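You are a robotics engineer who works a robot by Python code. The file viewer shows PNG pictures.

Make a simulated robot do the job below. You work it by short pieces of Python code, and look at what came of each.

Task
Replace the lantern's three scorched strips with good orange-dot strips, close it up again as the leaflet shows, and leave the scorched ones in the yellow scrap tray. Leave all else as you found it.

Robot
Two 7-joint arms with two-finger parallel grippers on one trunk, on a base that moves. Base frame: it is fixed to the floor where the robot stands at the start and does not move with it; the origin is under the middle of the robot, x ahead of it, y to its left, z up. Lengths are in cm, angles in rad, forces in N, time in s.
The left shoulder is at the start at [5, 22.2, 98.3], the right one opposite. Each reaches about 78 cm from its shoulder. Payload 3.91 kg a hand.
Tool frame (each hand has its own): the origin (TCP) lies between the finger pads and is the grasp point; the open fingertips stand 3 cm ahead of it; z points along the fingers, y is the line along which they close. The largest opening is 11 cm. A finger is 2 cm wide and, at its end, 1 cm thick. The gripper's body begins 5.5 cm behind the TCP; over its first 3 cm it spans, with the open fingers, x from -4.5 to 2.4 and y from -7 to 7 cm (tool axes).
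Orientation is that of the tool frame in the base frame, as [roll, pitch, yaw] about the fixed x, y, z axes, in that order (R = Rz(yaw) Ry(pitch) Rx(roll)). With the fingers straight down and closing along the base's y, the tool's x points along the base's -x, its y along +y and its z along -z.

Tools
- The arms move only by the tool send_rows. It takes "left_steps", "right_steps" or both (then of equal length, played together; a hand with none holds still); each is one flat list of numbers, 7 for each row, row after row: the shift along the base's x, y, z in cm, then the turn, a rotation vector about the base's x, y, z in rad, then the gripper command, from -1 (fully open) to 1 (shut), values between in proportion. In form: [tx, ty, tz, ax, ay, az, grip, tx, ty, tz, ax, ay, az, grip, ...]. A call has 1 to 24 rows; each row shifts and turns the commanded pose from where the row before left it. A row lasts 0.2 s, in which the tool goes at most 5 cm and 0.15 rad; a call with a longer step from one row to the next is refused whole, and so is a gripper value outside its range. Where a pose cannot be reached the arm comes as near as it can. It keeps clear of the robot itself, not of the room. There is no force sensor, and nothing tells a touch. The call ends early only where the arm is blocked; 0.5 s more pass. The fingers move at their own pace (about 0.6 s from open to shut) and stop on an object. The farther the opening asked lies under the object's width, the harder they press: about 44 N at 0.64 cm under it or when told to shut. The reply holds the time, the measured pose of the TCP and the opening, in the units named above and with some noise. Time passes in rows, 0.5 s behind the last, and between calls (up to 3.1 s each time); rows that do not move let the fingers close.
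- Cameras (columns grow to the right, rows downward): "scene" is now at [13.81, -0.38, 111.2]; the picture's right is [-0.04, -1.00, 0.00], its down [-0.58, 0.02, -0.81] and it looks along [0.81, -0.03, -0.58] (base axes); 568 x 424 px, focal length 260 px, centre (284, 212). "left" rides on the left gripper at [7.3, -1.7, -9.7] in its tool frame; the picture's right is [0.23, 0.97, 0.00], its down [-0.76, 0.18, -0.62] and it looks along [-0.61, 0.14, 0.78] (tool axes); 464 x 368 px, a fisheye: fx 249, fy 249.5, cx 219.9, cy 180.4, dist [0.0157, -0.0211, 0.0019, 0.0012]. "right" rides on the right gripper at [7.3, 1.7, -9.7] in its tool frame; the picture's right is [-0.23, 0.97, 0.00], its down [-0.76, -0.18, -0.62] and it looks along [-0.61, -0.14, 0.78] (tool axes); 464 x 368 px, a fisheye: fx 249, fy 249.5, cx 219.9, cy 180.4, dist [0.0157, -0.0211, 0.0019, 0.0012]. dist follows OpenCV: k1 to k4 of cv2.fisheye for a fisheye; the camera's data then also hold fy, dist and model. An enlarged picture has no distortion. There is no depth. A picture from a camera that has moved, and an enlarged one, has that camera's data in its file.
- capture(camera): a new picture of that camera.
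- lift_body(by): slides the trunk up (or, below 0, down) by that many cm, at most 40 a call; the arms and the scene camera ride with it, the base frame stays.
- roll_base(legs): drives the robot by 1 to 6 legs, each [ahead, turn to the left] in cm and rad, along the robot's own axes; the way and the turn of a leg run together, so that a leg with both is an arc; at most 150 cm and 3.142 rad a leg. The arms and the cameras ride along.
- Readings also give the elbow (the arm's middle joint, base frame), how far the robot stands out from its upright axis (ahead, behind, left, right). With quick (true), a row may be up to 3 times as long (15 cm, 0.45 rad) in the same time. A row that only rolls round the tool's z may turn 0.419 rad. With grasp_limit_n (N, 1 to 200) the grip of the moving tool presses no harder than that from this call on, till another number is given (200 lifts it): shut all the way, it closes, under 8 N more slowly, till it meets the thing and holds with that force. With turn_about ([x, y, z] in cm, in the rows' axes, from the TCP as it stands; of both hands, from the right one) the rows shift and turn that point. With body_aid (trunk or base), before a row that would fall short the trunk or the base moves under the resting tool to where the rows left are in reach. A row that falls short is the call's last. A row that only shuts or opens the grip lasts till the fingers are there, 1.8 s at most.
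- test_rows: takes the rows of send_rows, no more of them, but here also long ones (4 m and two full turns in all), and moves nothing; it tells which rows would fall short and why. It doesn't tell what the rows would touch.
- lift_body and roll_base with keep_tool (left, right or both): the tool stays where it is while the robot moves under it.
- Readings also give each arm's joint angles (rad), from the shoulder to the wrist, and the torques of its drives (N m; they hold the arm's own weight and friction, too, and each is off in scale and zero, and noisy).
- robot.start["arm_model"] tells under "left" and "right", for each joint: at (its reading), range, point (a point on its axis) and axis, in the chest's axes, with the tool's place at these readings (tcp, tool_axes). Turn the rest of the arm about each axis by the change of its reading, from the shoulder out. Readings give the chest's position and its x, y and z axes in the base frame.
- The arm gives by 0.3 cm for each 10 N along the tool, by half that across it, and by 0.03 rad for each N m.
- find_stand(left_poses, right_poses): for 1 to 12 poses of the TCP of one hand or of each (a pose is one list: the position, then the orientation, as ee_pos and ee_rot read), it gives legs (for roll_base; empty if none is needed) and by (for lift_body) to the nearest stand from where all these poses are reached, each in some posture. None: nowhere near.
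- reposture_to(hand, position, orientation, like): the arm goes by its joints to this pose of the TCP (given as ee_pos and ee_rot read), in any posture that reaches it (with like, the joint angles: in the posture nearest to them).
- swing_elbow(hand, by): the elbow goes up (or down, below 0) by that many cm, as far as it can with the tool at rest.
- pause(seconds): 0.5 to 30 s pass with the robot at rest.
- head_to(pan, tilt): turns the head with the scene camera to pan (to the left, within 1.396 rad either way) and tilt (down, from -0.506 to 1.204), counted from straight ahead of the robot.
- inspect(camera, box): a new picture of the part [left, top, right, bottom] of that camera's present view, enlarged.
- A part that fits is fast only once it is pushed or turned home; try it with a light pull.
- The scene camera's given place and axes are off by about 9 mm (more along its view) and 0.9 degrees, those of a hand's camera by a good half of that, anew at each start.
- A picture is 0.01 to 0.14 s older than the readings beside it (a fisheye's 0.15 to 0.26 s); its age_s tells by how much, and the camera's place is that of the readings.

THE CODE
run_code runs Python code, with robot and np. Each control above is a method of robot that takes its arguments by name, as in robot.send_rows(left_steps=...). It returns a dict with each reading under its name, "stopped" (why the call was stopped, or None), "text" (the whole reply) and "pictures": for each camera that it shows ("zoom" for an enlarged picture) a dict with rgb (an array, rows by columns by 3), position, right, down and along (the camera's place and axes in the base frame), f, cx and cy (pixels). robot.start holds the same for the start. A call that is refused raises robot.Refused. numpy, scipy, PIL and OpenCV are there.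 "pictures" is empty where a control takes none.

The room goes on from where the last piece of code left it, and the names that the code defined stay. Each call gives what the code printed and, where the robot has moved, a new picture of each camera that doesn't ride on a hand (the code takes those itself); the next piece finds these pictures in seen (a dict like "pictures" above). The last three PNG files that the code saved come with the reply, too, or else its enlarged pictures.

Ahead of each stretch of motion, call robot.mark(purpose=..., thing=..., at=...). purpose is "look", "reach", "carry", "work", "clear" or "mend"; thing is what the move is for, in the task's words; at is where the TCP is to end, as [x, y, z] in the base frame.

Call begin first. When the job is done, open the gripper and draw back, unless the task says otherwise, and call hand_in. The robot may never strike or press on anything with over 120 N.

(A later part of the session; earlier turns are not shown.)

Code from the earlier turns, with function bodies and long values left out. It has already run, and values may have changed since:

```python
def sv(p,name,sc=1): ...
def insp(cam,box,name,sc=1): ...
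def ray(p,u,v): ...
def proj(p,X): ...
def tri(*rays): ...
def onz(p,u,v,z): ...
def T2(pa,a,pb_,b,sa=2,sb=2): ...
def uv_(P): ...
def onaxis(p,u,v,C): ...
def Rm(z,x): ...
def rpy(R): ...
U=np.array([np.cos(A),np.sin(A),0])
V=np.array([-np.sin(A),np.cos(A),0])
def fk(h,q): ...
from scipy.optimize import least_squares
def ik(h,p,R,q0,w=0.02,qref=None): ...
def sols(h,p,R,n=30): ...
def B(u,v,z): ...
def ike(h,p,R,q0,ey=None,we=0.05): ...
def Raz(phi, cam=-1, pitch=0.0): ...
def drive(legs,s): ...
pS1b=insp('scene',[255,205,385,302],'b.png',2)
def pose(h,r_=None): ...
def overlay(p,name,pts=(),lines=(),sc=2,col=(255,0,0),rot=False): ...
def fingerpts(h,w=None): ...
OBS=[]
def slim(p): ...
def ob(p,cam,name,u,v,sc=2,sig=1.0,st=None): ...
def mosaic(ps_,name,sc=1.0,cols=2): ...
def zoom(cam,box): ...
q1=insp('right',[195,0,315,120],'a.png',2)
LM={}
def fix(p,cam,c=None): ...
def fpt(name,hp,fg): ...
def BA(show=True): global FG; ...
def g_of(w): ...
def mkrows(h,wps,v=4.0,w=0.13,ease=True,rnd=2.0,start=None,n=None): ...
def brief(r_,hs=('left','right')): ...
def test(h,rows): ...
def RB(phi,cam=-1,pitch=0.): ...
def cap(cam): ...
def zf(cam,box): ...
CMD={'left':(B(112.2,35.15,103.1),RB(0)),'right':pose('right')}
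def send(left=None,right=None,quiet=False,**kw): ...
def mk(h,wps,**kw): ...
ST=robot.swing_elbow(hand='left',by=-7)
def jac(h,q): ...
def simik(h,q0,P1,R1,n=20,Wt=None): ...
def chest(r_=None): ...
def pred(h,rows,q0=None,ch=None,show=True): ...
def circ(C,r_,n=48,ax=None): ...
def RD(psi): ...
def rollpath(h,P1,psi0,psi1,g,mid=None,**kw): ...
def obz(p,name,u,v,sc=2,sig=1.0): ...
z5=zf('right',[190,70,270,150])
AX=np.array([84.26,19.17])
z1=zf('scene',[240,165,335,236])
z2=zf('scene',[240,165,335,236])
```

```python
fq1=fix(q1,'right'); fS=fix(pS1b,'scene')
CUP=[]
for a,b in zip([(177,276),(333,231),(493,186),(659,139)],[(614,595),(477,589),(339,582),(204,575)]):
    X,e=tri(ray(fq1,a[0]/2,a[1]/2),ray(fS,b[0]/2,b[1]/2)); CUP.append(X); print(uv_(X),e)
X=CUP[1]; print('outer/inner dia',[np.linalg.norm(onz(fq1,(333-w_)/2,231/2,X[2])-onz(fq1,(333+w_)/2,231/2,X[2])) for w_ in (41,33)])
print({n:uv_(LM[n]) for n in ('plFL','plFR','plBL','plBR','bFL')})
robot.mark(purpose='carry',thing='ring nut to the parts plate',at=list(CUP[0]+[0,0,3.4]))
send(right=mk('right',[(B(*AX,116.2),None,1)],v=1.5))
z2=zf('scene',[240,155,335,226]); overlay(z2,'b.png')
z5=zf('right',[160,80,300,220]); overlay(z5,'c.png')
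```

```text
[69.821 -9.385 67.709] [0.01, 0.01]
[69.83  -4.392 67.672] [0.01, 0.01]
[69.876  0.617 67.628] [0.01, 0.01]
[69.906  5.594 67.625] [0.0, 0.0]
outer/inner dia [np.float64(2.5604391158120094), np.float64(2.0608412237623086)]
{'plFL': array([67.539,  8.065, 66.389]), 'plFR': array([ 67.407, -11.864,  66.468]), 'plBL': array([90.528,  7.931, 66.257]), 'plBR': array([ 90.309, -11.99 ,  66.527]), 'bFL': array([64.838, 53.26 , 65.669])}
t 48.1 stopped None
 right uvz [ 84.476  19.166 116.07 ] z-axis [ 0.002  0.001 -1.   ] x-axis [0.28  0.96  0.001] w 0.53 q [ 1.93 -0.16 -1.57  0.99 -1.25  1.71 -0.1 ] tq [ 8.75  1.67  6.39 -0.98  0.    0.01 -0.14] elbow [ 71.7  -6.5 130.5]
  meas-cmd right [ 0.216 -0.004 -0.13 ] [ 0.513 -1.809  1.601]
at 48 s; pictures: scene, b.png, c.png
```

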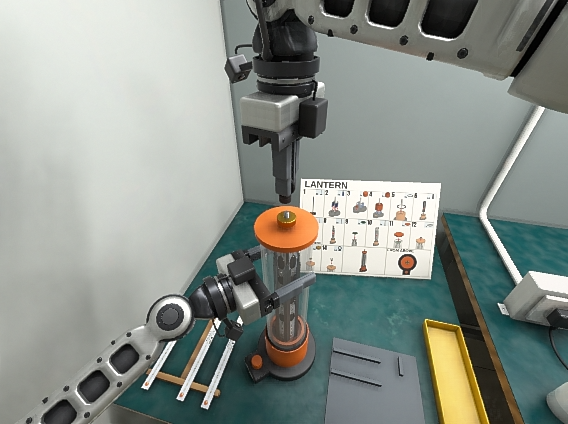

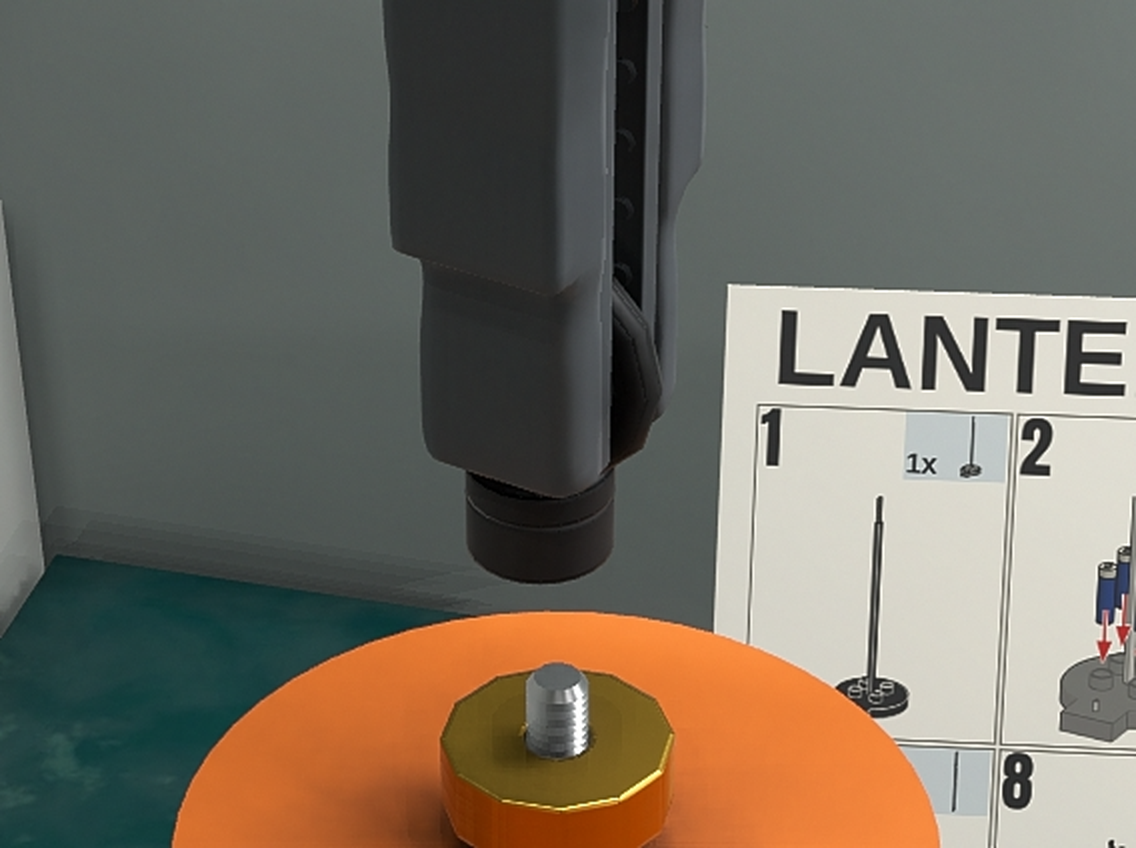

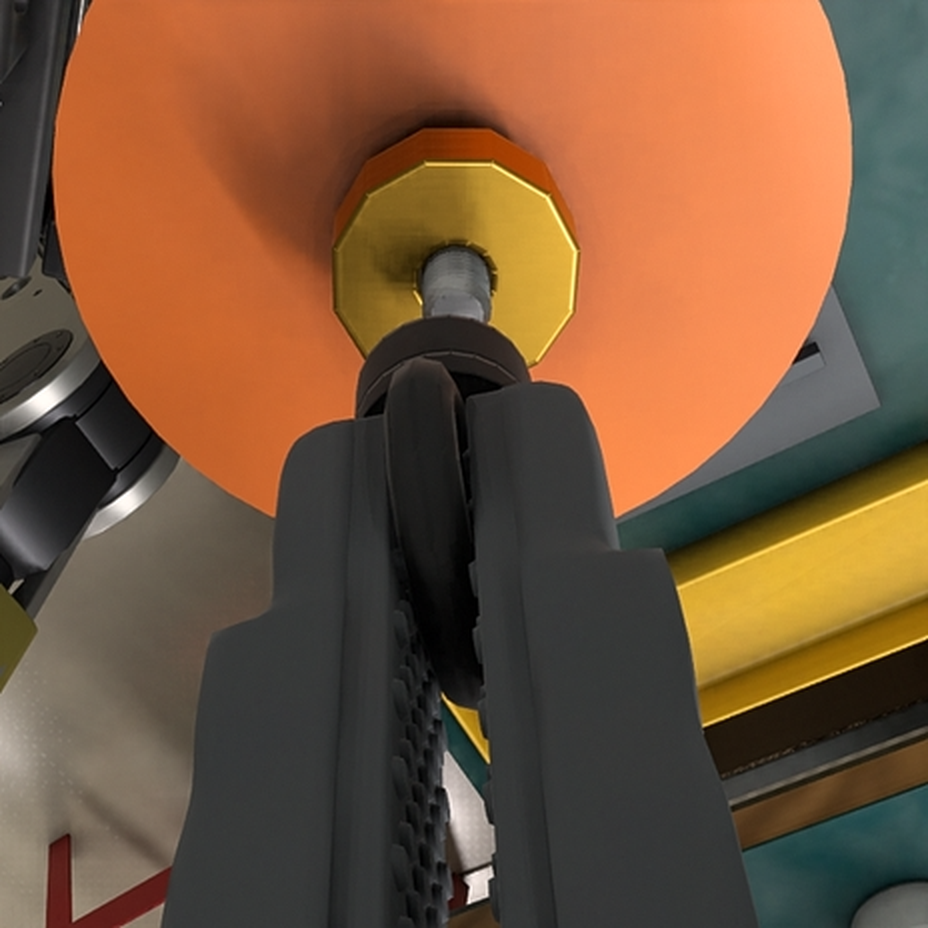

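```python
vs=[onz(z5,a[0]/2,a[1]/2,108.6) for a in [(426,160),(494,161),(552,196),(581,250),(575,313),(334,250),(368,193)]]
def fitc(P2):
    P2=np.array(P2)[:,:2]; s=least_squares(lambda w:np.linalg.norm(P2-w[:2],axis=1)-w[2],[*P2.mean(0),1]); return s.x,np.abs(s.fun).max()
c_,e=fitc([uv_(v) for v in vs]); print(c_,e,[round(np.degrees(np.arctan2(*(uv_(v)[:2]-c_[:2])[::-1]))%30,1) for v in vs])
NUTV=np.mean([np.degrees(np.arctan2(*(uv_(v)[:2]-c_[:2])[::-1]))%30 for v in vs])
Rr=CMD['right'][1]; cu=uv_(CUP[0])
rows=mk('right',[(B(80,6,115),None,1),(B(73,-6,102),None,1),(B(cu[0],cu[1],84),None,1),(B(cu[0],cu[1],74),None,1)],v=4.5)
o=pred('right',rows); print(test('right',rows))
if o['margin']>0.02:
    robot.mark(purpose='carry',thing='ring nut to the parts plate',at=list(B(cu[0],cu[1],71.1)))
    send(right=rows)
    z5=zf('right',[190,100,280,190]); P_,R_=pose('right'); overlay(z5,'c.png',lines=[circ(CUP[0],1.03),circ(P_+R_[:,2]*4.67,0.885)])
```

```text
[84.62  19.26   1.473] 0.006238647918771267 [np.float64(15.2), np.float64(15.5), np.float64(14.8), np.float64(15.7), np.float64(15.0), np.float64(15.5), np.float64(14.7)]
right rows 15: q end [ 1.15  0.75 -2.08  1.89 -2.22  0.98  0.15] margin 0.26 (j4) maxdq 0.23 elbow v -35.0..-9.1 z>=110.0 end [ 65.1 -32.2 110. ] wrist v<=17.1 err 0.00
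every row is in reach
t 51.5 stopped None
 right uvz [69.922 -9.258 74.01 ] z-axis [-0.002 -0.001 -1.   ] x-axis [ 0.28   0.96  -0.001] w 0.53 q [ 1.17  0.74 -2.1   1.9  -2.21  0.97  0.16] tq [ 6.46  0.88  5.96  3.82  0.08  0.12 -0.04] elbow [ 65.4 -31.9 110.4]
  meas-cmd right [0.102 0.127 0.01 ] [-0.513  1.809  1.601]
at 52 s; pictures: scene, c.png
```

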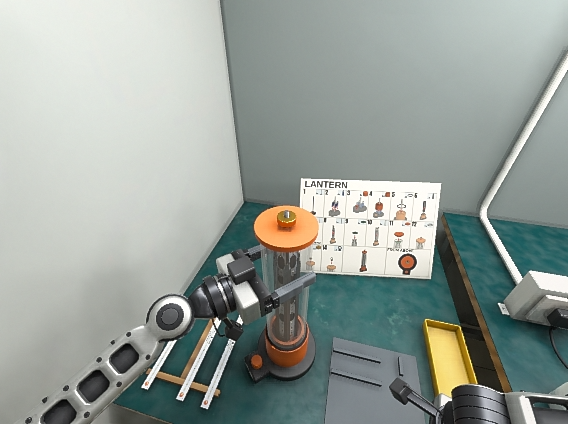

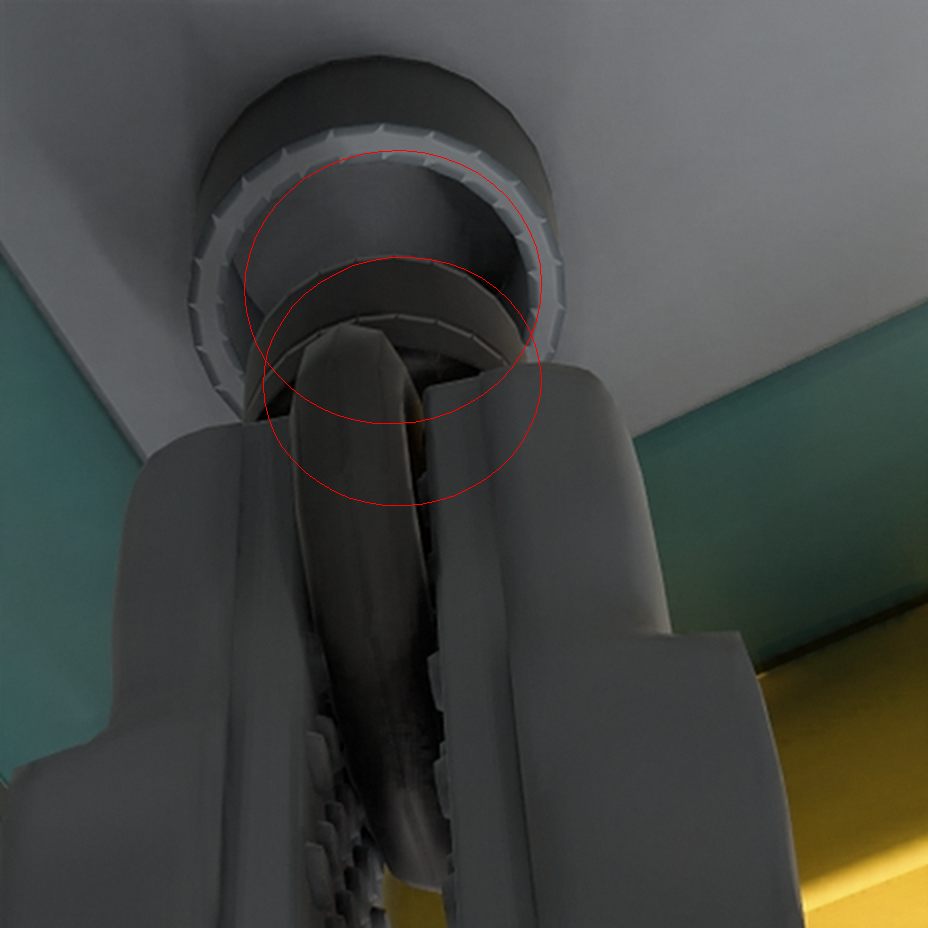

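```python
def camtool(h):
    s=1 if h=='left' else -1
    Rc=np.array([[s*0.2265,0.974,0],[-0.7616,s*0.1772,-0.6234],[-0.6072,s*0.1412,0.7819]]).T; u_,_,vt=np.linalg.svd(Rc)
    return np.array([7.305,-s*1.699,-9.7]),u_@vt
def toolpose(praw,h):
    t,Rc=camtool(h); Rw=np.stack([praw['right'],praw['down'],praw['along']],1); u_,_,vt=np.linalg.svd(Rw); R_=u_@vt@Rc.T
    return np.array(praw['position'])-R_@t,R_
def tp(h): return toolpose(robot.capture(camera=h)['pictures'][h],h)
def fkpose(h): c,C=chest(); P_,R_,_,_=fk(h,ST[h+'_joint angles']); return c+C@P_,C@R_
for i,o in enumerate(OBS):
    if o[5] is not None and o[1]!='scene': OBS[i]=o[:5]+((*toolpose(o[0],o[1]),o[5][2]),o[6])
ob(z5['raw'],'right','R:++',424,386); ob(z5['raw'],'right','R:+-',291,416)
for i in (-1,-2): o=OBS[i]; OBS[i]=o[:5]+((*toolpose(o[0],o[1]),o[5][2]),o[6])
BA()
print(uv_(tp('right')[0]),uv_(pose('right')[0]),uv_(fkpose('right')[0]),uv_(CMD['right'][0]))
RINGPOS=CMD['right'][0]-CMD['right'][1][:,0]*0.08; RINGPOS[2]=71.12; RINGR=CMD['right'][1].copy()
send(right=mk('right',[(RINGPOS+[0,0,1.5],None,1),(RINGPOS,None,1)],v=1.0))
print(uv_(tp('right')[0]),uv_(pose('right')[0]),uv_(fkpose('right')[0]),uv_(CMD['right'][0]))
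z5=zf('right',[190,100,280,190]); overlay(z5,'c.png')
```

```text
scene [-0.137 -0.757  1.016] [4.986 4.82  5.865]
left [ 0.455  0.214 -0.711] [1.394 1.592 3.278]
right [-0.41  -0.282  0.218] [ 1.971 -8.199 -3.312]
FG [0.973 2.885 0.099]
rms cm 0.07482561067982327
[('l', 'ring', 0.29), ('s', 'lfTR', 0.12), ('l', 'lfTL', 0.15), ('l', 'lfTR', 0.25), ('l', 'lfTL', 0.16), ('l', 'lfTR', 0.12), ('s', 'knob', 0.16)]
[69.807 -9.363 74.202] [69.922 -9.258 74.01 ] [70.036 -9.22  73.996] [69.821 -9.385 74.   ]
t 52.7 stopped None
 right uvz [69.792 -9.417 71.31 ] z-axis [-0.002 -0.005 -1.   ] x-axis [ 0.279  0.96  -0.005] w 0.53 q [ 1.11  0.7  -2.1   1.81 -2.24  0.92  0.15] tq [ 5.2  -0.39  5.73  1.47 -0.22 -0.32 -0.19] elbow [ 65.3 -31.  108.7]
  meas-cmd right [-0.007  0.045  0.19 ] [-4.633  1.97   2.6  ]
[69.871 -9.448 71.427] [69.792 -9.417 71.31 ] [70.018 -9.247 71.316] [69.798 -9.462 71.12 ]
at 53 s; pictures: scene, c.png
```

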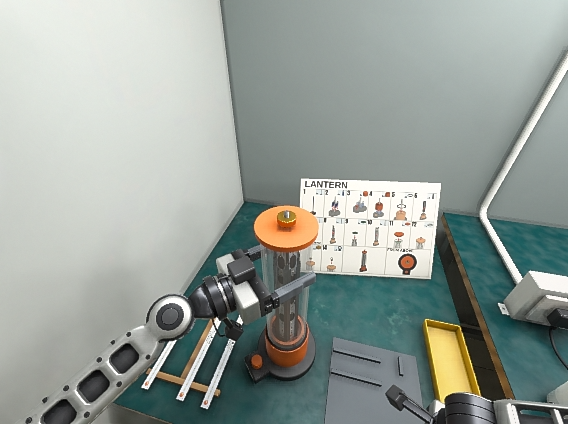

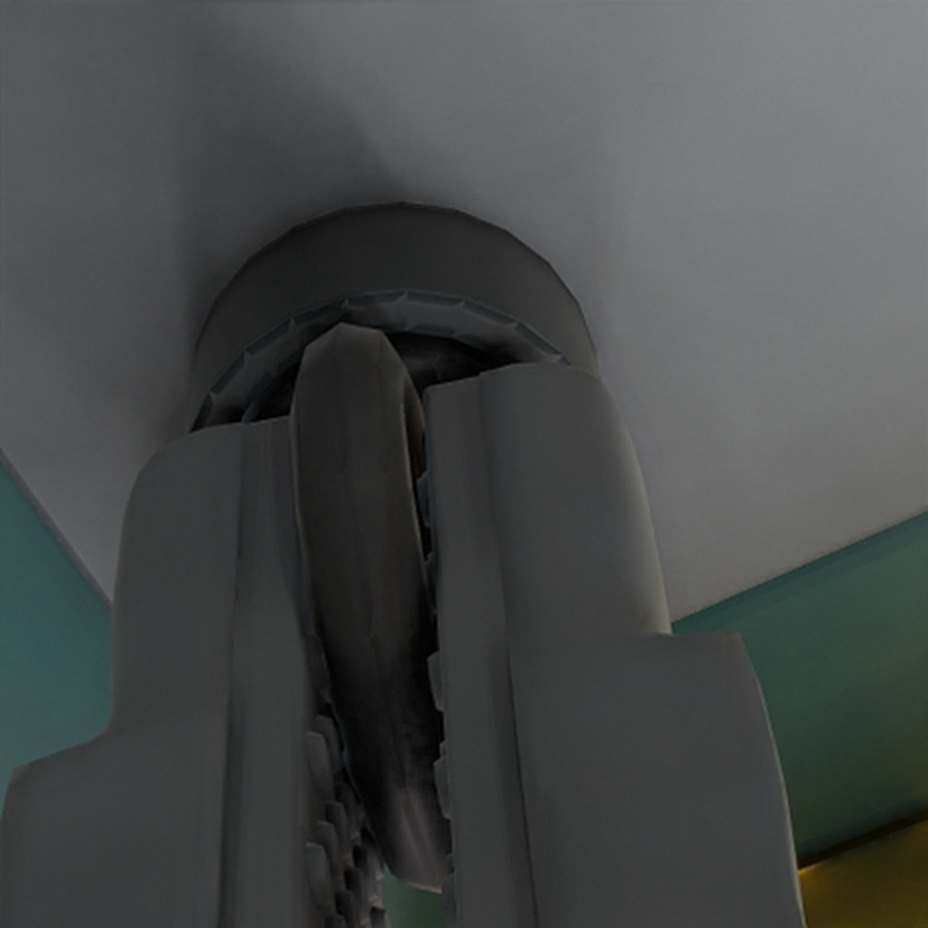

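```python
RINGZ=71.3
robot.mark(purpose='clear',thing='ring nut',at=list(RINGPOS+[0,0,4]))
send(right=[[0,0,0.1,0,0,0,g_of(1.6)],[0,0,0,0,0,0,g_of(1.6)]],quiet=True)
AX=np.array([84.45,19.2])
rows=mk('right',[(RINGPOS+[0,0,5],None,g_of(1.8)),(B(72,-7,98),None,g_of(3)),(B(79,5,114),RD(65),g_of(4.2)),(B(*AX,114.5),RD(60),g_of(4.2))],v=4.5)
o=pred('right',rows); print(test('right',rows))
robot.mark(purpose='reach',thing='brass nut',at=list(B(*AX,110.4)))
send(right=rows)
print(uv_(tp('right')[0]))
z5=zf('right',[175,90,275,190]); overlay(z5,'c.png',lines=[circ(B(*AX,108.6),1.48)])
z2=zf('scene',[240,175,335,246]); overlay(z2,'b.png',lines=[circ(B(*AX,108.6),1.48)])
```

```text
right rows 16: q end [ 1.91 -0.16 -1.6   1.   -1.24  1.68  0.13] margin 0.24 (j2) maxdq 0.23 elbow v -34.5..-6.3 z>=109.8 end [ 72.1  -6.3 129.8] wrist v<=19.4 err 0.00
every row is in reach
t 57.1 stopped None
 right uvz [ 84.426  19.338 114.45 ] z-axis [-0.002 -0.005 -1.   ] x-axis [ 0.496  0.868 -0.005] w 4.25 q [ 1.92 -0.16 -1.61  1.01 -1.23  1.68  0.13] tq [ 8.47  2.2   6.83 -0.99  0.   -0.02 -0.02] elbow [ 71.5  -6.3 129.8]
  meas-cmd right [-0.024  0.138 -0.05 ] [-4.631  1.976  4.804]
[ 84.58   19.181 114.523]
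at 57 s; pictures: scene, c.png, b.png
```

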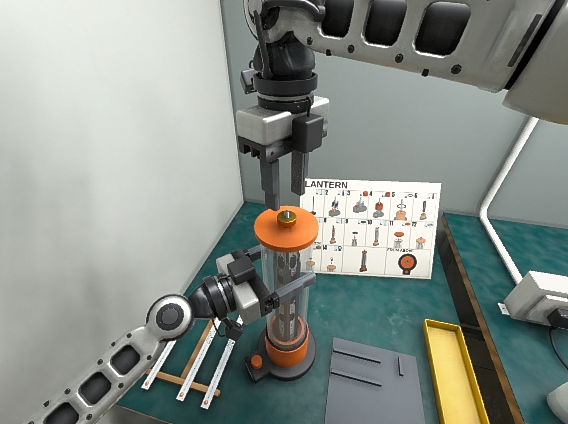

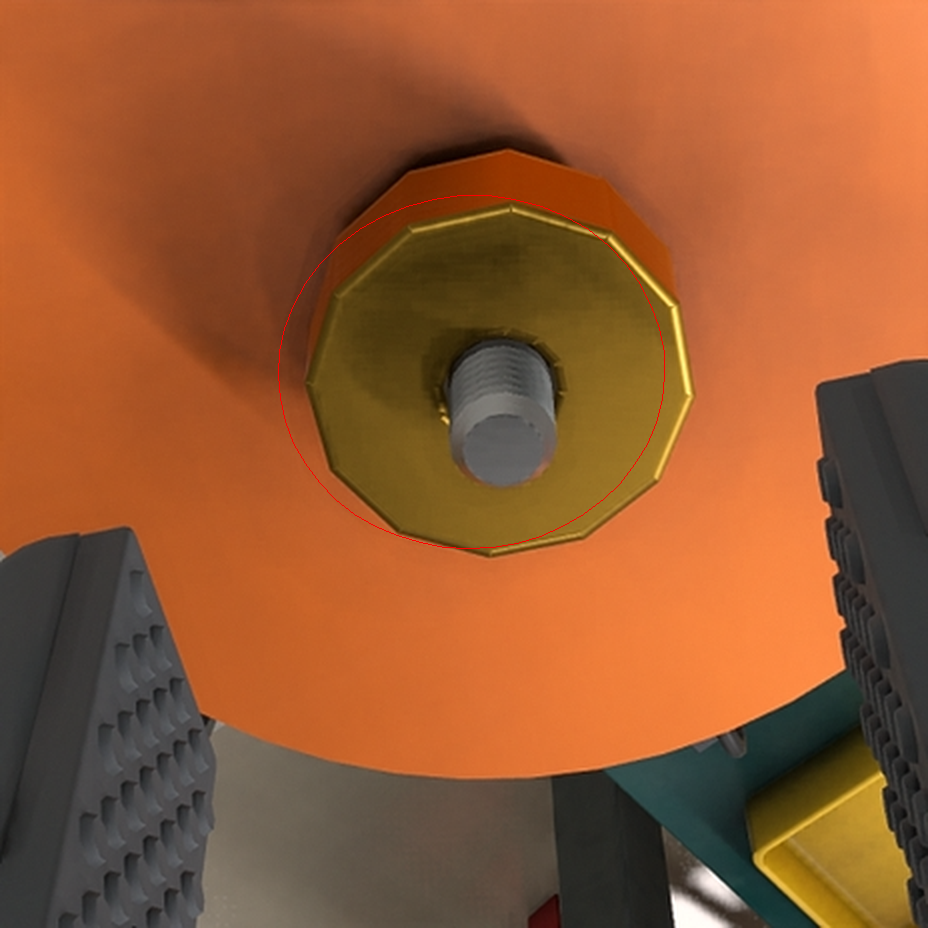

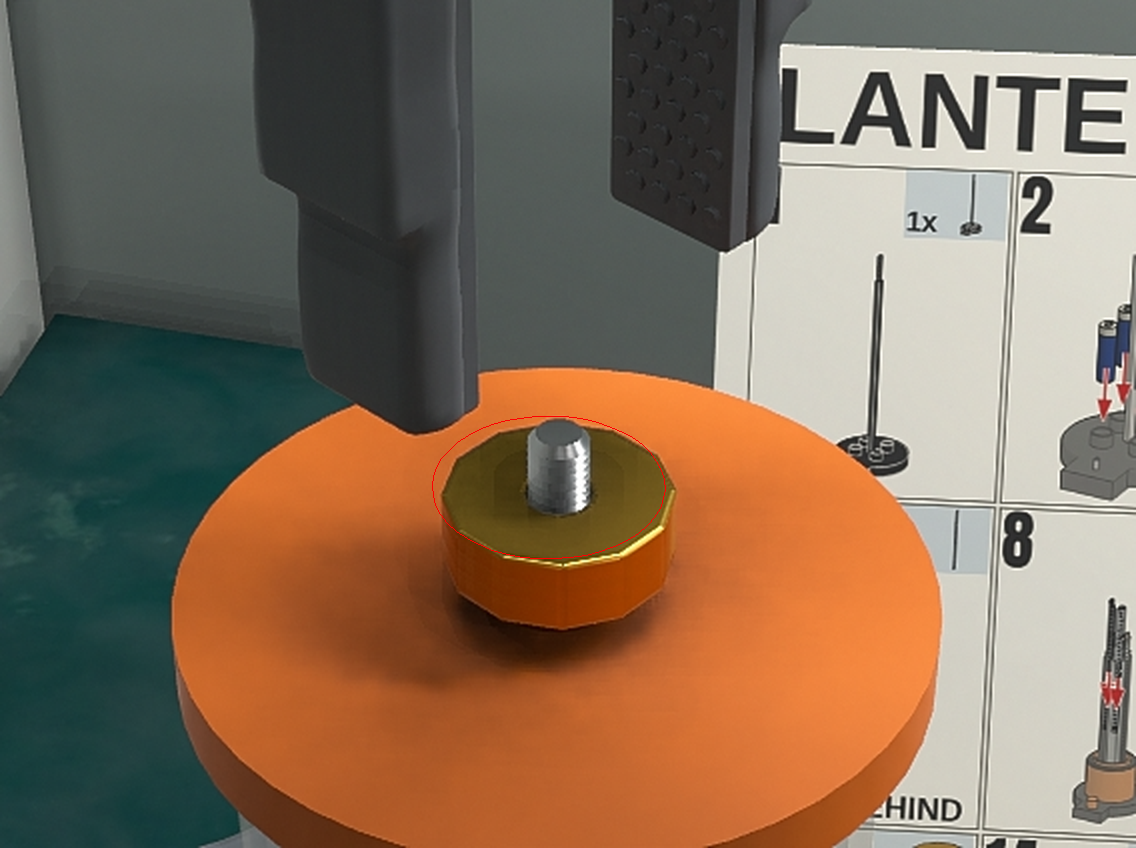

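```python
obz(z5,'nut2',500.5,388);obz(z2,'nut2',559,491);obz(z5,'rod2',503,450);obz(z2,'rod2',559,434)
def obf(p,h,lab,u,v,sc=2):
    hp=toolpose(p['raw'],h) if p['cam']==h else tp(h)
    OBS.append((p['raw'],p['cam'],h[0].upper()+':'+lab,u/sc,v/sc,(*hp,ST[h+'_grip_width']),1.0))
obf(z2,'right','++',611,192);obf(z2,'right','-+',726,252);obf(z2,'right','--',480,405)
obf(z5,'right','+-',130,526);obf(z5,'right','++',815,386);obf(z5,'right','--',216,765)
BA(); print(uv_(LM['nut2']),uv_(LM['rod2']))
def refix(p): return fix(p['raw']|{'rgb':p['rgb']},p['cam'])|{'raw':p['raw'],'cam':p['cam']}
z2=refix(z2); N2=LM['nut2']
o_,d_=ray(z2,563/2,629/2); X,_=onaxis(z2,563/2,629/2,N2-U*1.45-V*0.35); print('nut lower edge',uv_(X))
```

```text
scene [-0.088 -0.779  1.042] [5.036 4.514 6.112]
left [ 0.457  0.189 -0.655] [1.742 1.396 3.423]
right [-0.419 -0.328  0.262] [ 0.977 -7.842 -2.945]
FG [0.974 2.927 0.09 ]
rms cm 0.07549622008344346
[('l', 'ring', 0.3), ('s', 'lfTR', 0.12), ('l', 'lfTL', 0.15), ('l', 'lfTR', 0.25), ('l', 'lfTL', 0.17), ('l', 'lfTR', 0.13), ('s', 'knob', 0.17), ('s', 'R:-+', 0.12)]
[ 84.555  19.01  108.509] [ 84.53   18.996 109.439]
nut lower edge [ 83.107  18.65  107.463]
at 57 s; pictures: none, as the robot has not moved
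```

```python
def goto_err(h):
    return tp(h)[0]-CMD[h][0]
AX=uv_(LM['nut2'])[:2]; e=goto_err('right'); print(uv_(e))
robot.mark(purpose='reach',thing='brass nut',at=list(B(*AX,110.3)))
send(right=mk('right',[(B(*AX,110.3)-e*0.7,None,g_of(3.7))],v=2))
send(right=[[0,0,0,0,0,0,1]])
print(uv_(tp('right')[0])); NUT0=tp('right')
z1=zf('scene',[240,175,335,246]); overlay(z1,'a.png')
robot.mark(purpose='work',thing='take brass nut off',at=list(B(*AX,110.6)))
send(right=[[0,0,0.15,0,0,0,1],[0,0,0.15,0,0,0,1]])
print(uv_(tp('right')[0]))
z2=zf('scene',[240,175,335,246]); overlay(z2,'b.png')
```

```text
[ 0.13  -0.019  0.023]
t 59.4 stopped None
 right uvz [ 84.552  19.081 110.29 ] z-axis [ 0.002 -0.001 -1.   ] x-axis [0.497 0.868 0.   ] w 3.72 q [ 1.85 -0.13 -1.65  1.1  -1.27  1.59  0.17] tq [ 9.18  1.24  7.08 -0.94  0.1   0.04 -0.06] elbow [ 72.4  -7.4 128.1]
  meas-cmd right [0.088 0.058 0.006] [-1.292 -2.248  3.802]
t 60.5 stopped None
 right uvz [ 84.465  18.995 110.13 ] z-axis [ 0.002  0.    -1.   ] x-axis [0.496 0.868 0.001] w 2.77 q [ 1.85 -0.13 -1.65  1.1  -1.27  1.59  0.17] tq [ 8.44  1.52  6.95 -1.49 -0.03 -0.01 -0.01] elbow [ 72.6  -7.2 128. ]
  meas-cmd right [ 0.001 -0.028 -0.154] [ 0.074 -1.879  4.802]
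[ 84.504  19.024 110.388]
t 61.1 stopped None
 right uvz [ 84.5    19.019 110.13 ] z-axis [-0.002 -0.002 -1.   ] x-axis [ 0.493  0.87  -0.003] w 2.77 q [ 1.85 -0.13 -1.65  1.09 -1.27  1.6   0.16] tq [11.58  3.78  9.48 -1.97 -0.29  0.02 -0.01] elbow [ 72.6  -7.2 128. ]
  meas-cmd right [ 0.036 -0.004 -0.454] [-2.31   2.004  7.802]
[ 84.401  19.068 110.341]
at 61 s; pictures: scene, a.png, b.png
```

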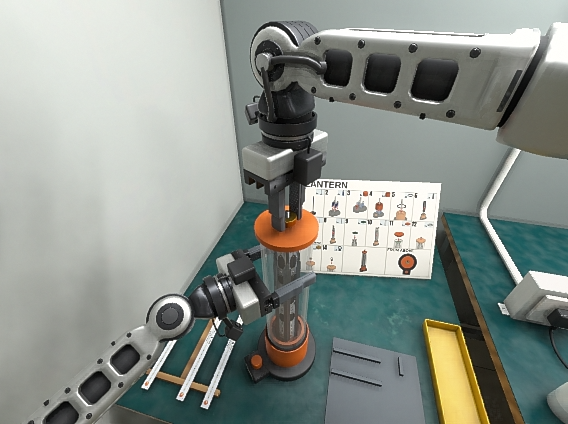

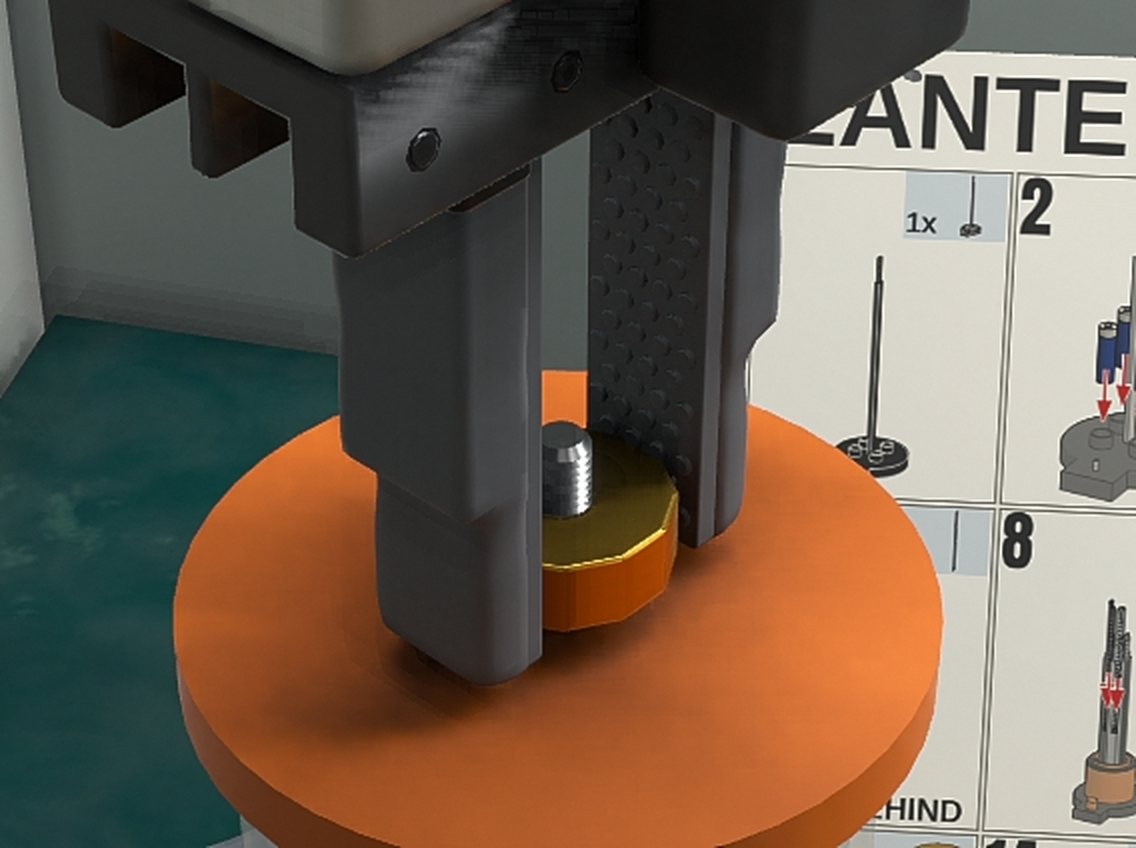

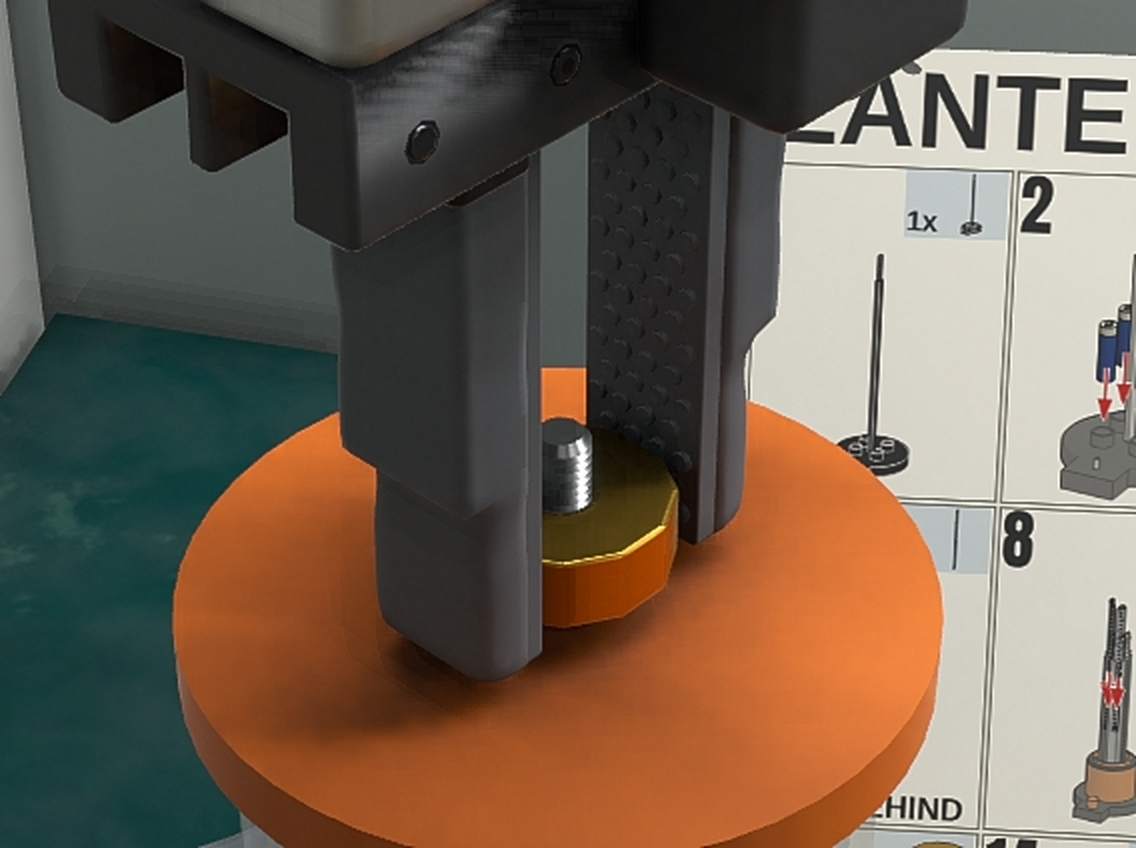

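```python
robot.mark(purpose='work',thing='unscrew brass nut',at=list(B(*AX,110.6)))
def psi_of(R_): x=uv_(R_[:,0]); return np.degrees(np.arctan2(x[1],x[0]))
for k in range(4):
    send(right=[[0,0,0,0,0,0.13,1]],quiet=True)
    P_,R_=tp('right'); print(k,uv_(P_),round(psi_of(R_),2),round(psi_of(CMD['right'][1]),2),ST['right_joint torques'],ST['right_grip_width'])
    if ST['right_joint torques'][0]<9.8 and P_[2]>110.55: break
z2=zf('scene',[240,175,335,246]); overlay(z2,'b.png')
```

```text
0 [ 84.54   19.051 110.495] 67.3 67.45 [11.5, 2.7, 9.44, -1.66, -0.31, 0.3, -0.2] 2.72
1 [ 84.525  18.928 110.454] 74.54 74.9 [10.64, 3.35, 9.39, -1.59, -0.27, 0.28, -0.28] 2.72
2 [ 84.62   18.957 110.431] 82.29 82.35 [10.53, 2.58, 9.93, -1.76, -0.2, 0.32, -0.25] 2.72
3 [ 84.666  19.076 110.455] 89.77 89.79 [10.65, 2.78, 9.66, -2.05, -0.33, 0.26, -0.26] 2.72
at 63 s; pictures: scene, b.png
```

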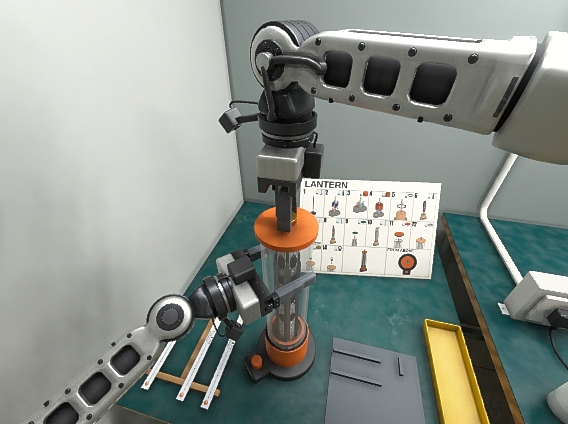

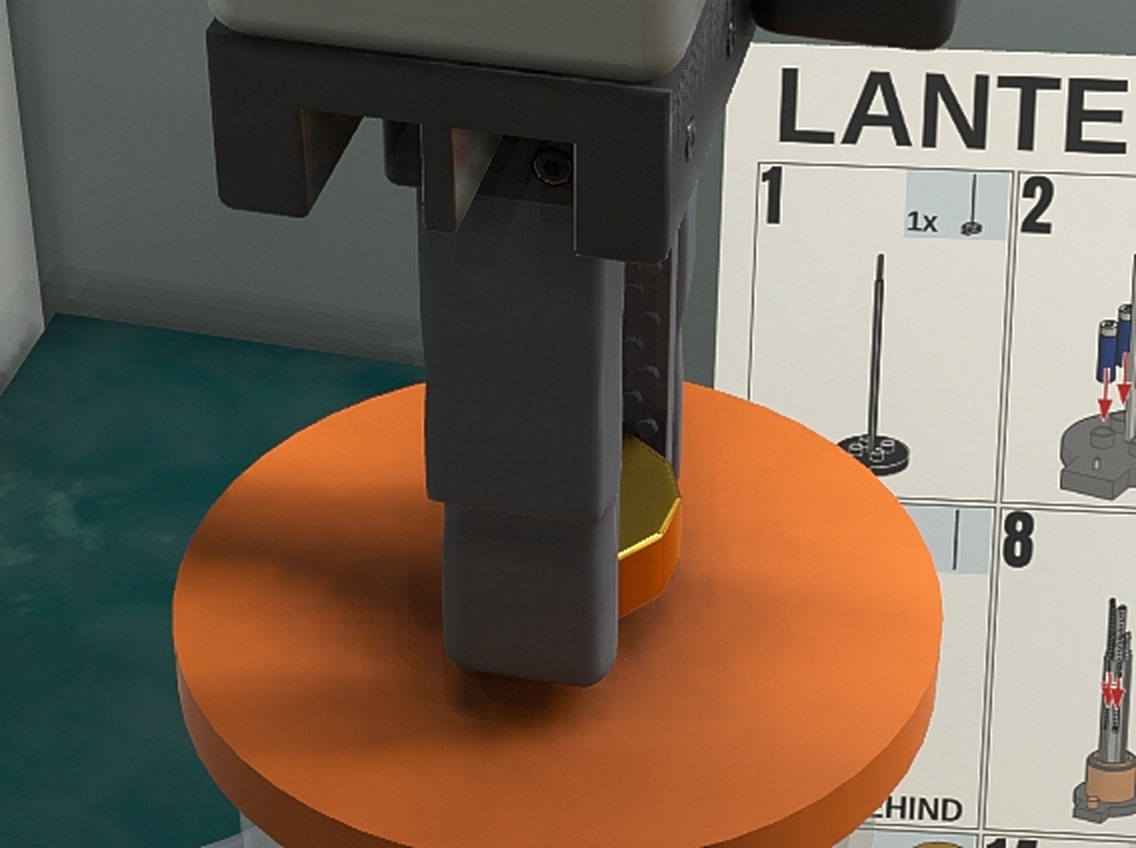

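```python
for k in range(3):
    send(right=[[0,0,0,0,0,0.4,1],[0,0,0,0,0,0.4,1]],quiet=True)
    P_,R_=tp('right'); print(k,uv_(P_),round(psi_of(R_),2),round(psi_of(CMD['right'][1]),2),ST['right_joint torques'],ST['right_grip_width'],ST['right_joint angles'])
    if ST['right_joint torques'][0]<9.5 and P_[2]>110.6: break
z2=zf('scene',[240,175,335,246]); overlay(z2,'b.png')
z5=zf('right',[175,110,275,210]); overlay(z5,'c.png')
```

```text
0 [ 84.606  19.072 110.454] 135.76 135.63 [11.29, 1.63, 9.81, -1.3, 0.11, 0.3, 0.04] 2.72 [1.798, -0.131, -1.574, 1.091, -1.358, 1.646, -1.14]
1 [ 84.573  19.157 110.465] -178.61 -178.53 [10.37, 1.38, 10.18, -0.56, 0.28, 0.27, -0.18] 2.72 [1.777, -0.129, -1.539, 1.093, -1.396, 1.667, -1.932]
2 [ 84.57   19.2   110.608] -132.65 -132.7 [9.8, 0.32, 9.2, -0.37, 0.35, 0.29, -0.14] 2.72 [1.754, -0.131, -1.506, 1.091, -1.431, 1.688, -2.733]
at 66 s; pictures: scene, b.png, c.png
```

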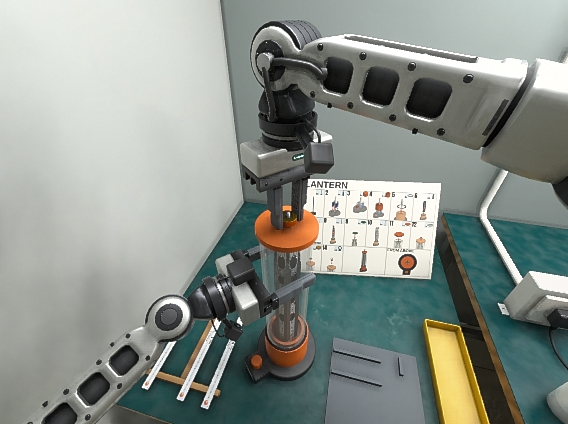

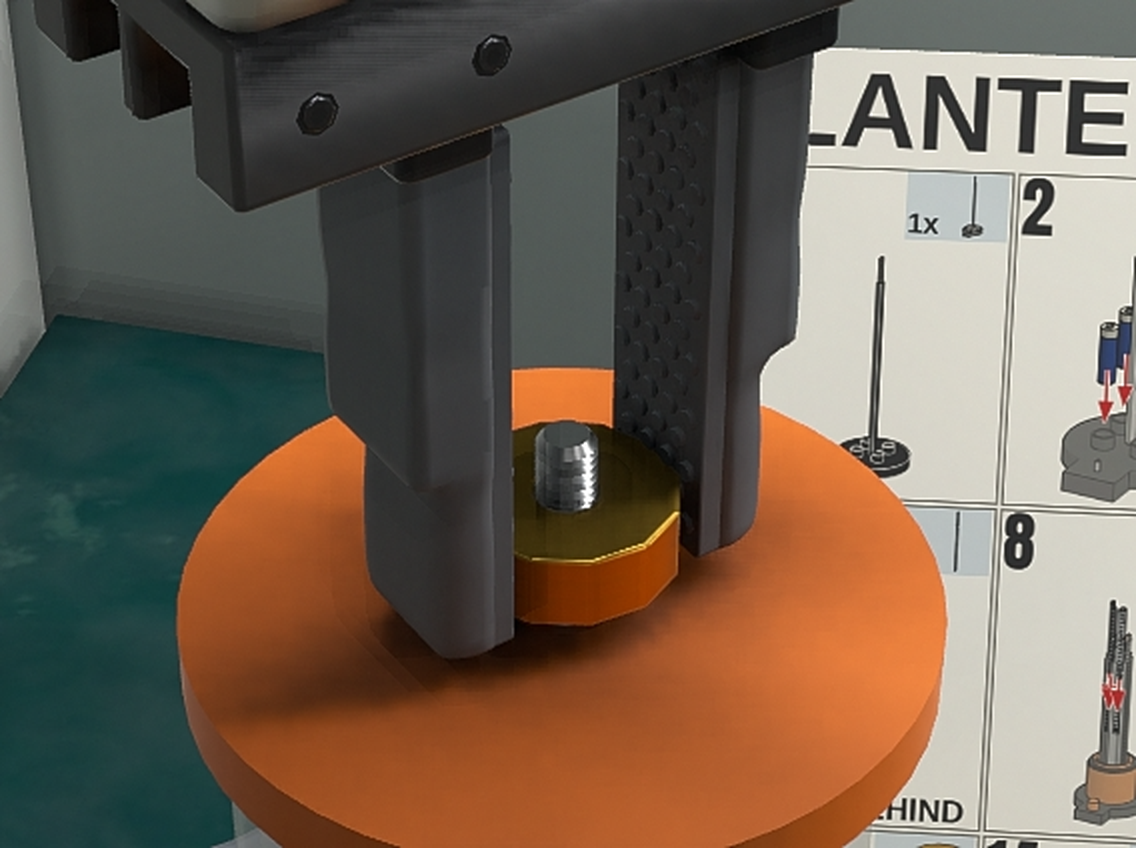

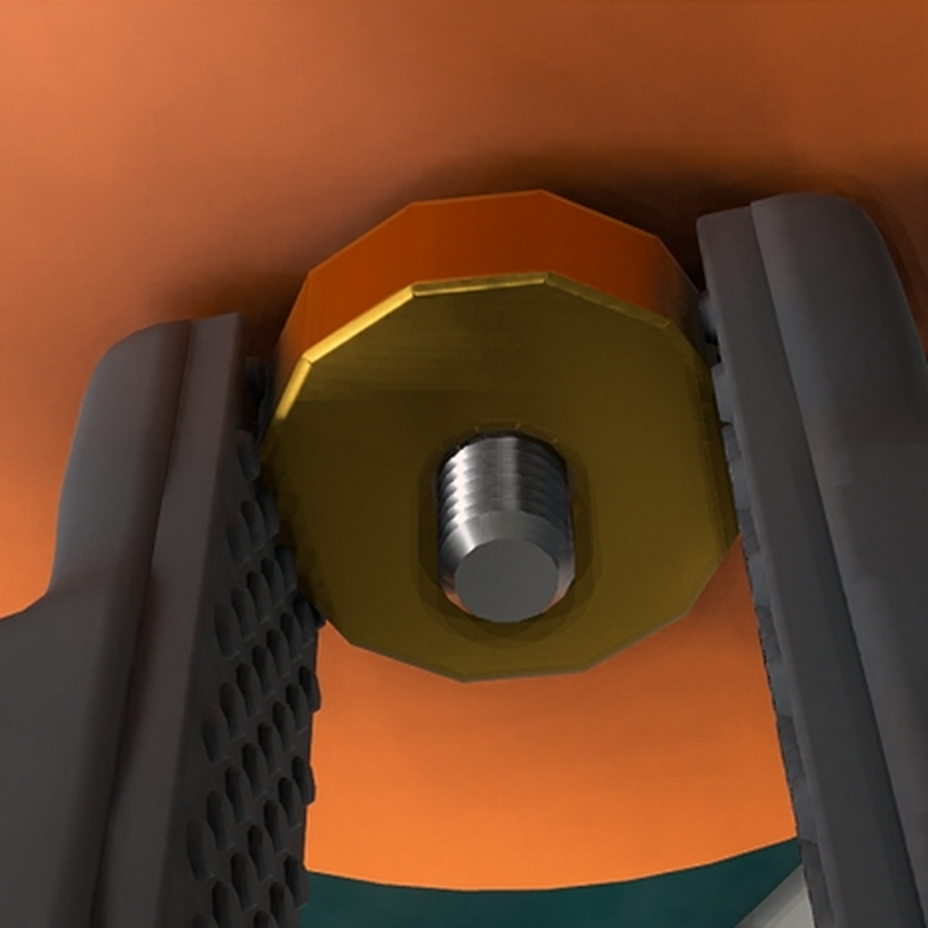

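```python
def roll(ang,g,dz=0.,step=0.415):
    n=int(np.ceil(abs(ang)/step)); return [[0,0,dz/n,0,0,ang/n,g]]*n
def stat(h='right'):
    P_,R_=tp(h); print(uv_(P_),'cmd',uv_(CMD[h][0]),'psi',round(psi_of(R_),1),round(psi_of(CMD[h][1]),1),'tq',ST[h+'_joint torques'],'w',ST[h+'_grip_width'],'q7',ST[h+'_joint angles'][6]); return P_
robot.mark(purpose='work',thing='unscrew brass nut',at=list(B(*AX,110.7)))
go=g_of(3.6)
send(right=roll(0.18,1)+[[0,0,-0.2,0,0,0,1],[0,0,0,0,0,0,go]],quiet=True); stat()
send(right=roll(-np.radians(330),go),quiet=True); stat()
send(right=[[0,0,0,0,0,0,1],[0,0,0.2,0,0,0,1]],quiet=True); stat()
for k in range(2):
    send(right=roll(np.radians(165),1,0.06),quiet=True); stat()
z2=zf('scene',[240,175,335,246]); overlay(z2,'b.png')
z5=zf('right',[175,110,275,210]); overlay(z5,'c.png')
```

```text
[ 84.573  19.125 110.583] cmd [ 84.464  19.023 110.384] psi -122.2 -122.4 tq [8.63, 0.96, 7.14, -0.04, 0.08, 0.03, -0.04] w 3.58 q7 -2.909
[ 84.395  19.255 110.519] cmd [ 84.464  19.023 110.384] psi -92.5 -92.4 tq [9.19, 2.63, 6.7, -1.72, -0.02, 0.05, -0.03] w 3.58 q7 2.766
[ 84.617  19.132 110.491] cmd [ 84.464  19.023 110.584] psi -92.6 -92.4 tq [9.69, 2.63, 7.79, -1.83, 0.36, 0.43, 0.0] w 2.86 q7 2.765
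[ 84.716  19.002 110.657] cmd [ 84.464  19.023 110.644] psi 72.6 72.6 tq [10.23, 1.51, 9.13, -0.83, 0.23, 0.42, -0.16] w 2.86 q7 -0.051
[ 84.584  19.083 110.586] cmd [ 84.464  19.023 110.704] psi -122.5 -122.4 tq [9.73, 0.04, 8.95, 0.05, 0.2, 0.33, -0.12] w 2.86 q7 -2.911
at 75 s; pictures: scene, b.png, c.png
```

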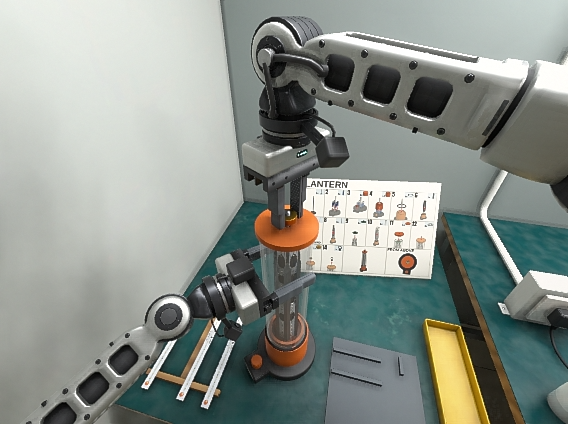

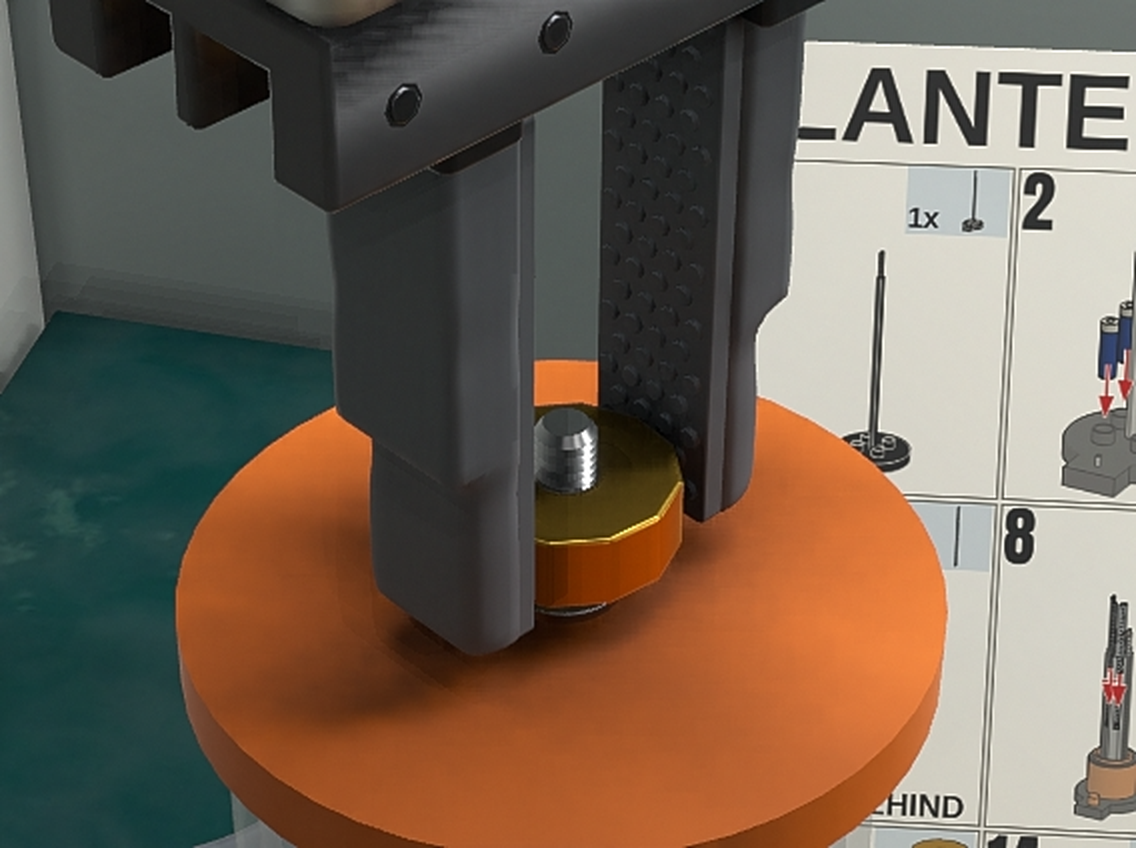

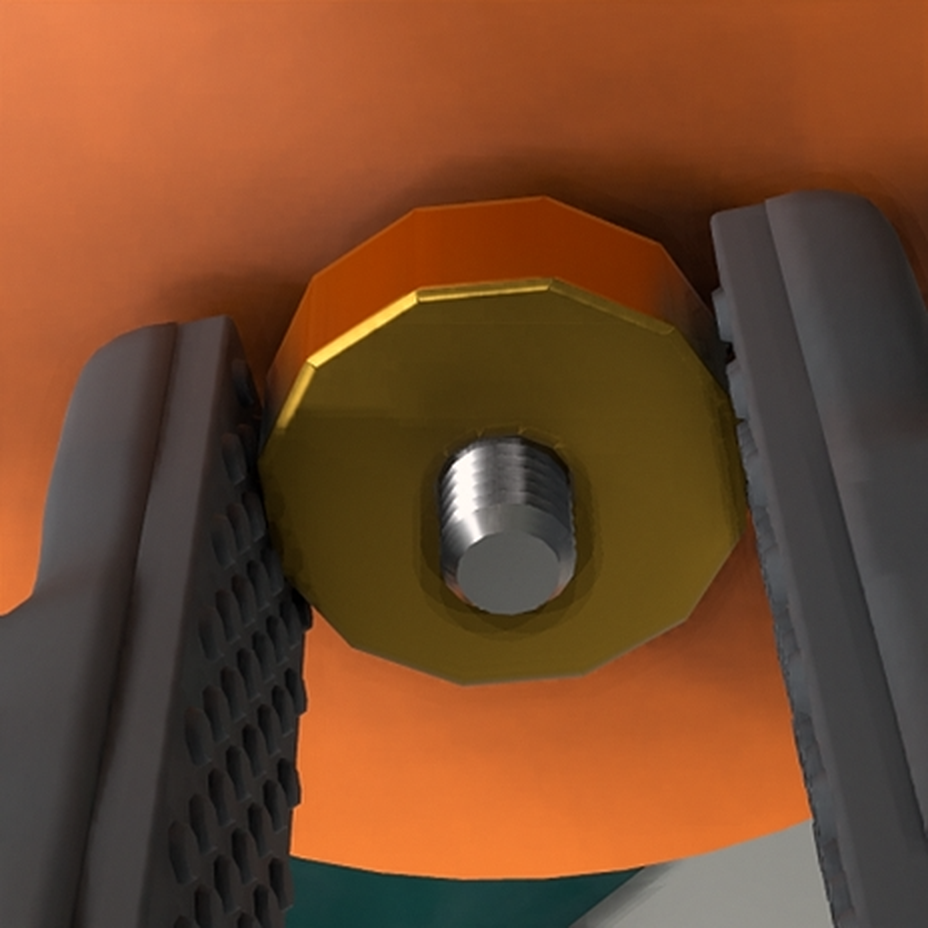

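```python
TURN=np.degrees(0.52+2.4+0.18)+330
PULL=0.2
def stroke():
    global TURN,PULL
    send(right=[[0,0,-PULL,0,0,0,1],[0,0,0,0,0,0,go]]+roll(-np.radians(330),go),quiet=True)
    PULL=0.3
    send(right=[[0,0,0,0,0,0,1],[0,0,PULL,0,0,0,1]]+roll(np.radians(330),1,0.115),quiet=True); TURN+=330
    P_=stat(); tq=ST['right_joint torques']
    return tq[2]<8.0 and P_[2]>CMD['right'][0][2]-0.02
for k in range(4):
    if stroke(): print('free?'); break
print(TURN/360)
z2=zf('scene',[240,175,335,246]); overlay(z2,'b.png')
```

```text
[ 84.674  19.128 110.831] cmd [ 84.464  19.023 110.919] psi -122.5 -122.4 tq [11.74, 0.91, 11.7, 0.78, 0.45, 0.27, -0.04] w 2.83 q7 -2.909
[ 84.58   19.124 110.922] cmd [ 84.464  19.023 111.034] psi -122.4 -122.4 tq [10.65, 0.93, 9.86, 0.11, 0.25, 0.34, -0.16] w 2.71 q7 -2.911
[ 84.506  19.098 111.325] cmd [ 84.464  19.023 111.149] psi -122.3 -122.4 tq [9.07, 0.34, 7.45, -0.05, 0.03, -0.02, -0.11] w 2.85 q7 -2.918
free?
4.1600469902515425
at 98 s; pictures: scene, b.png
```

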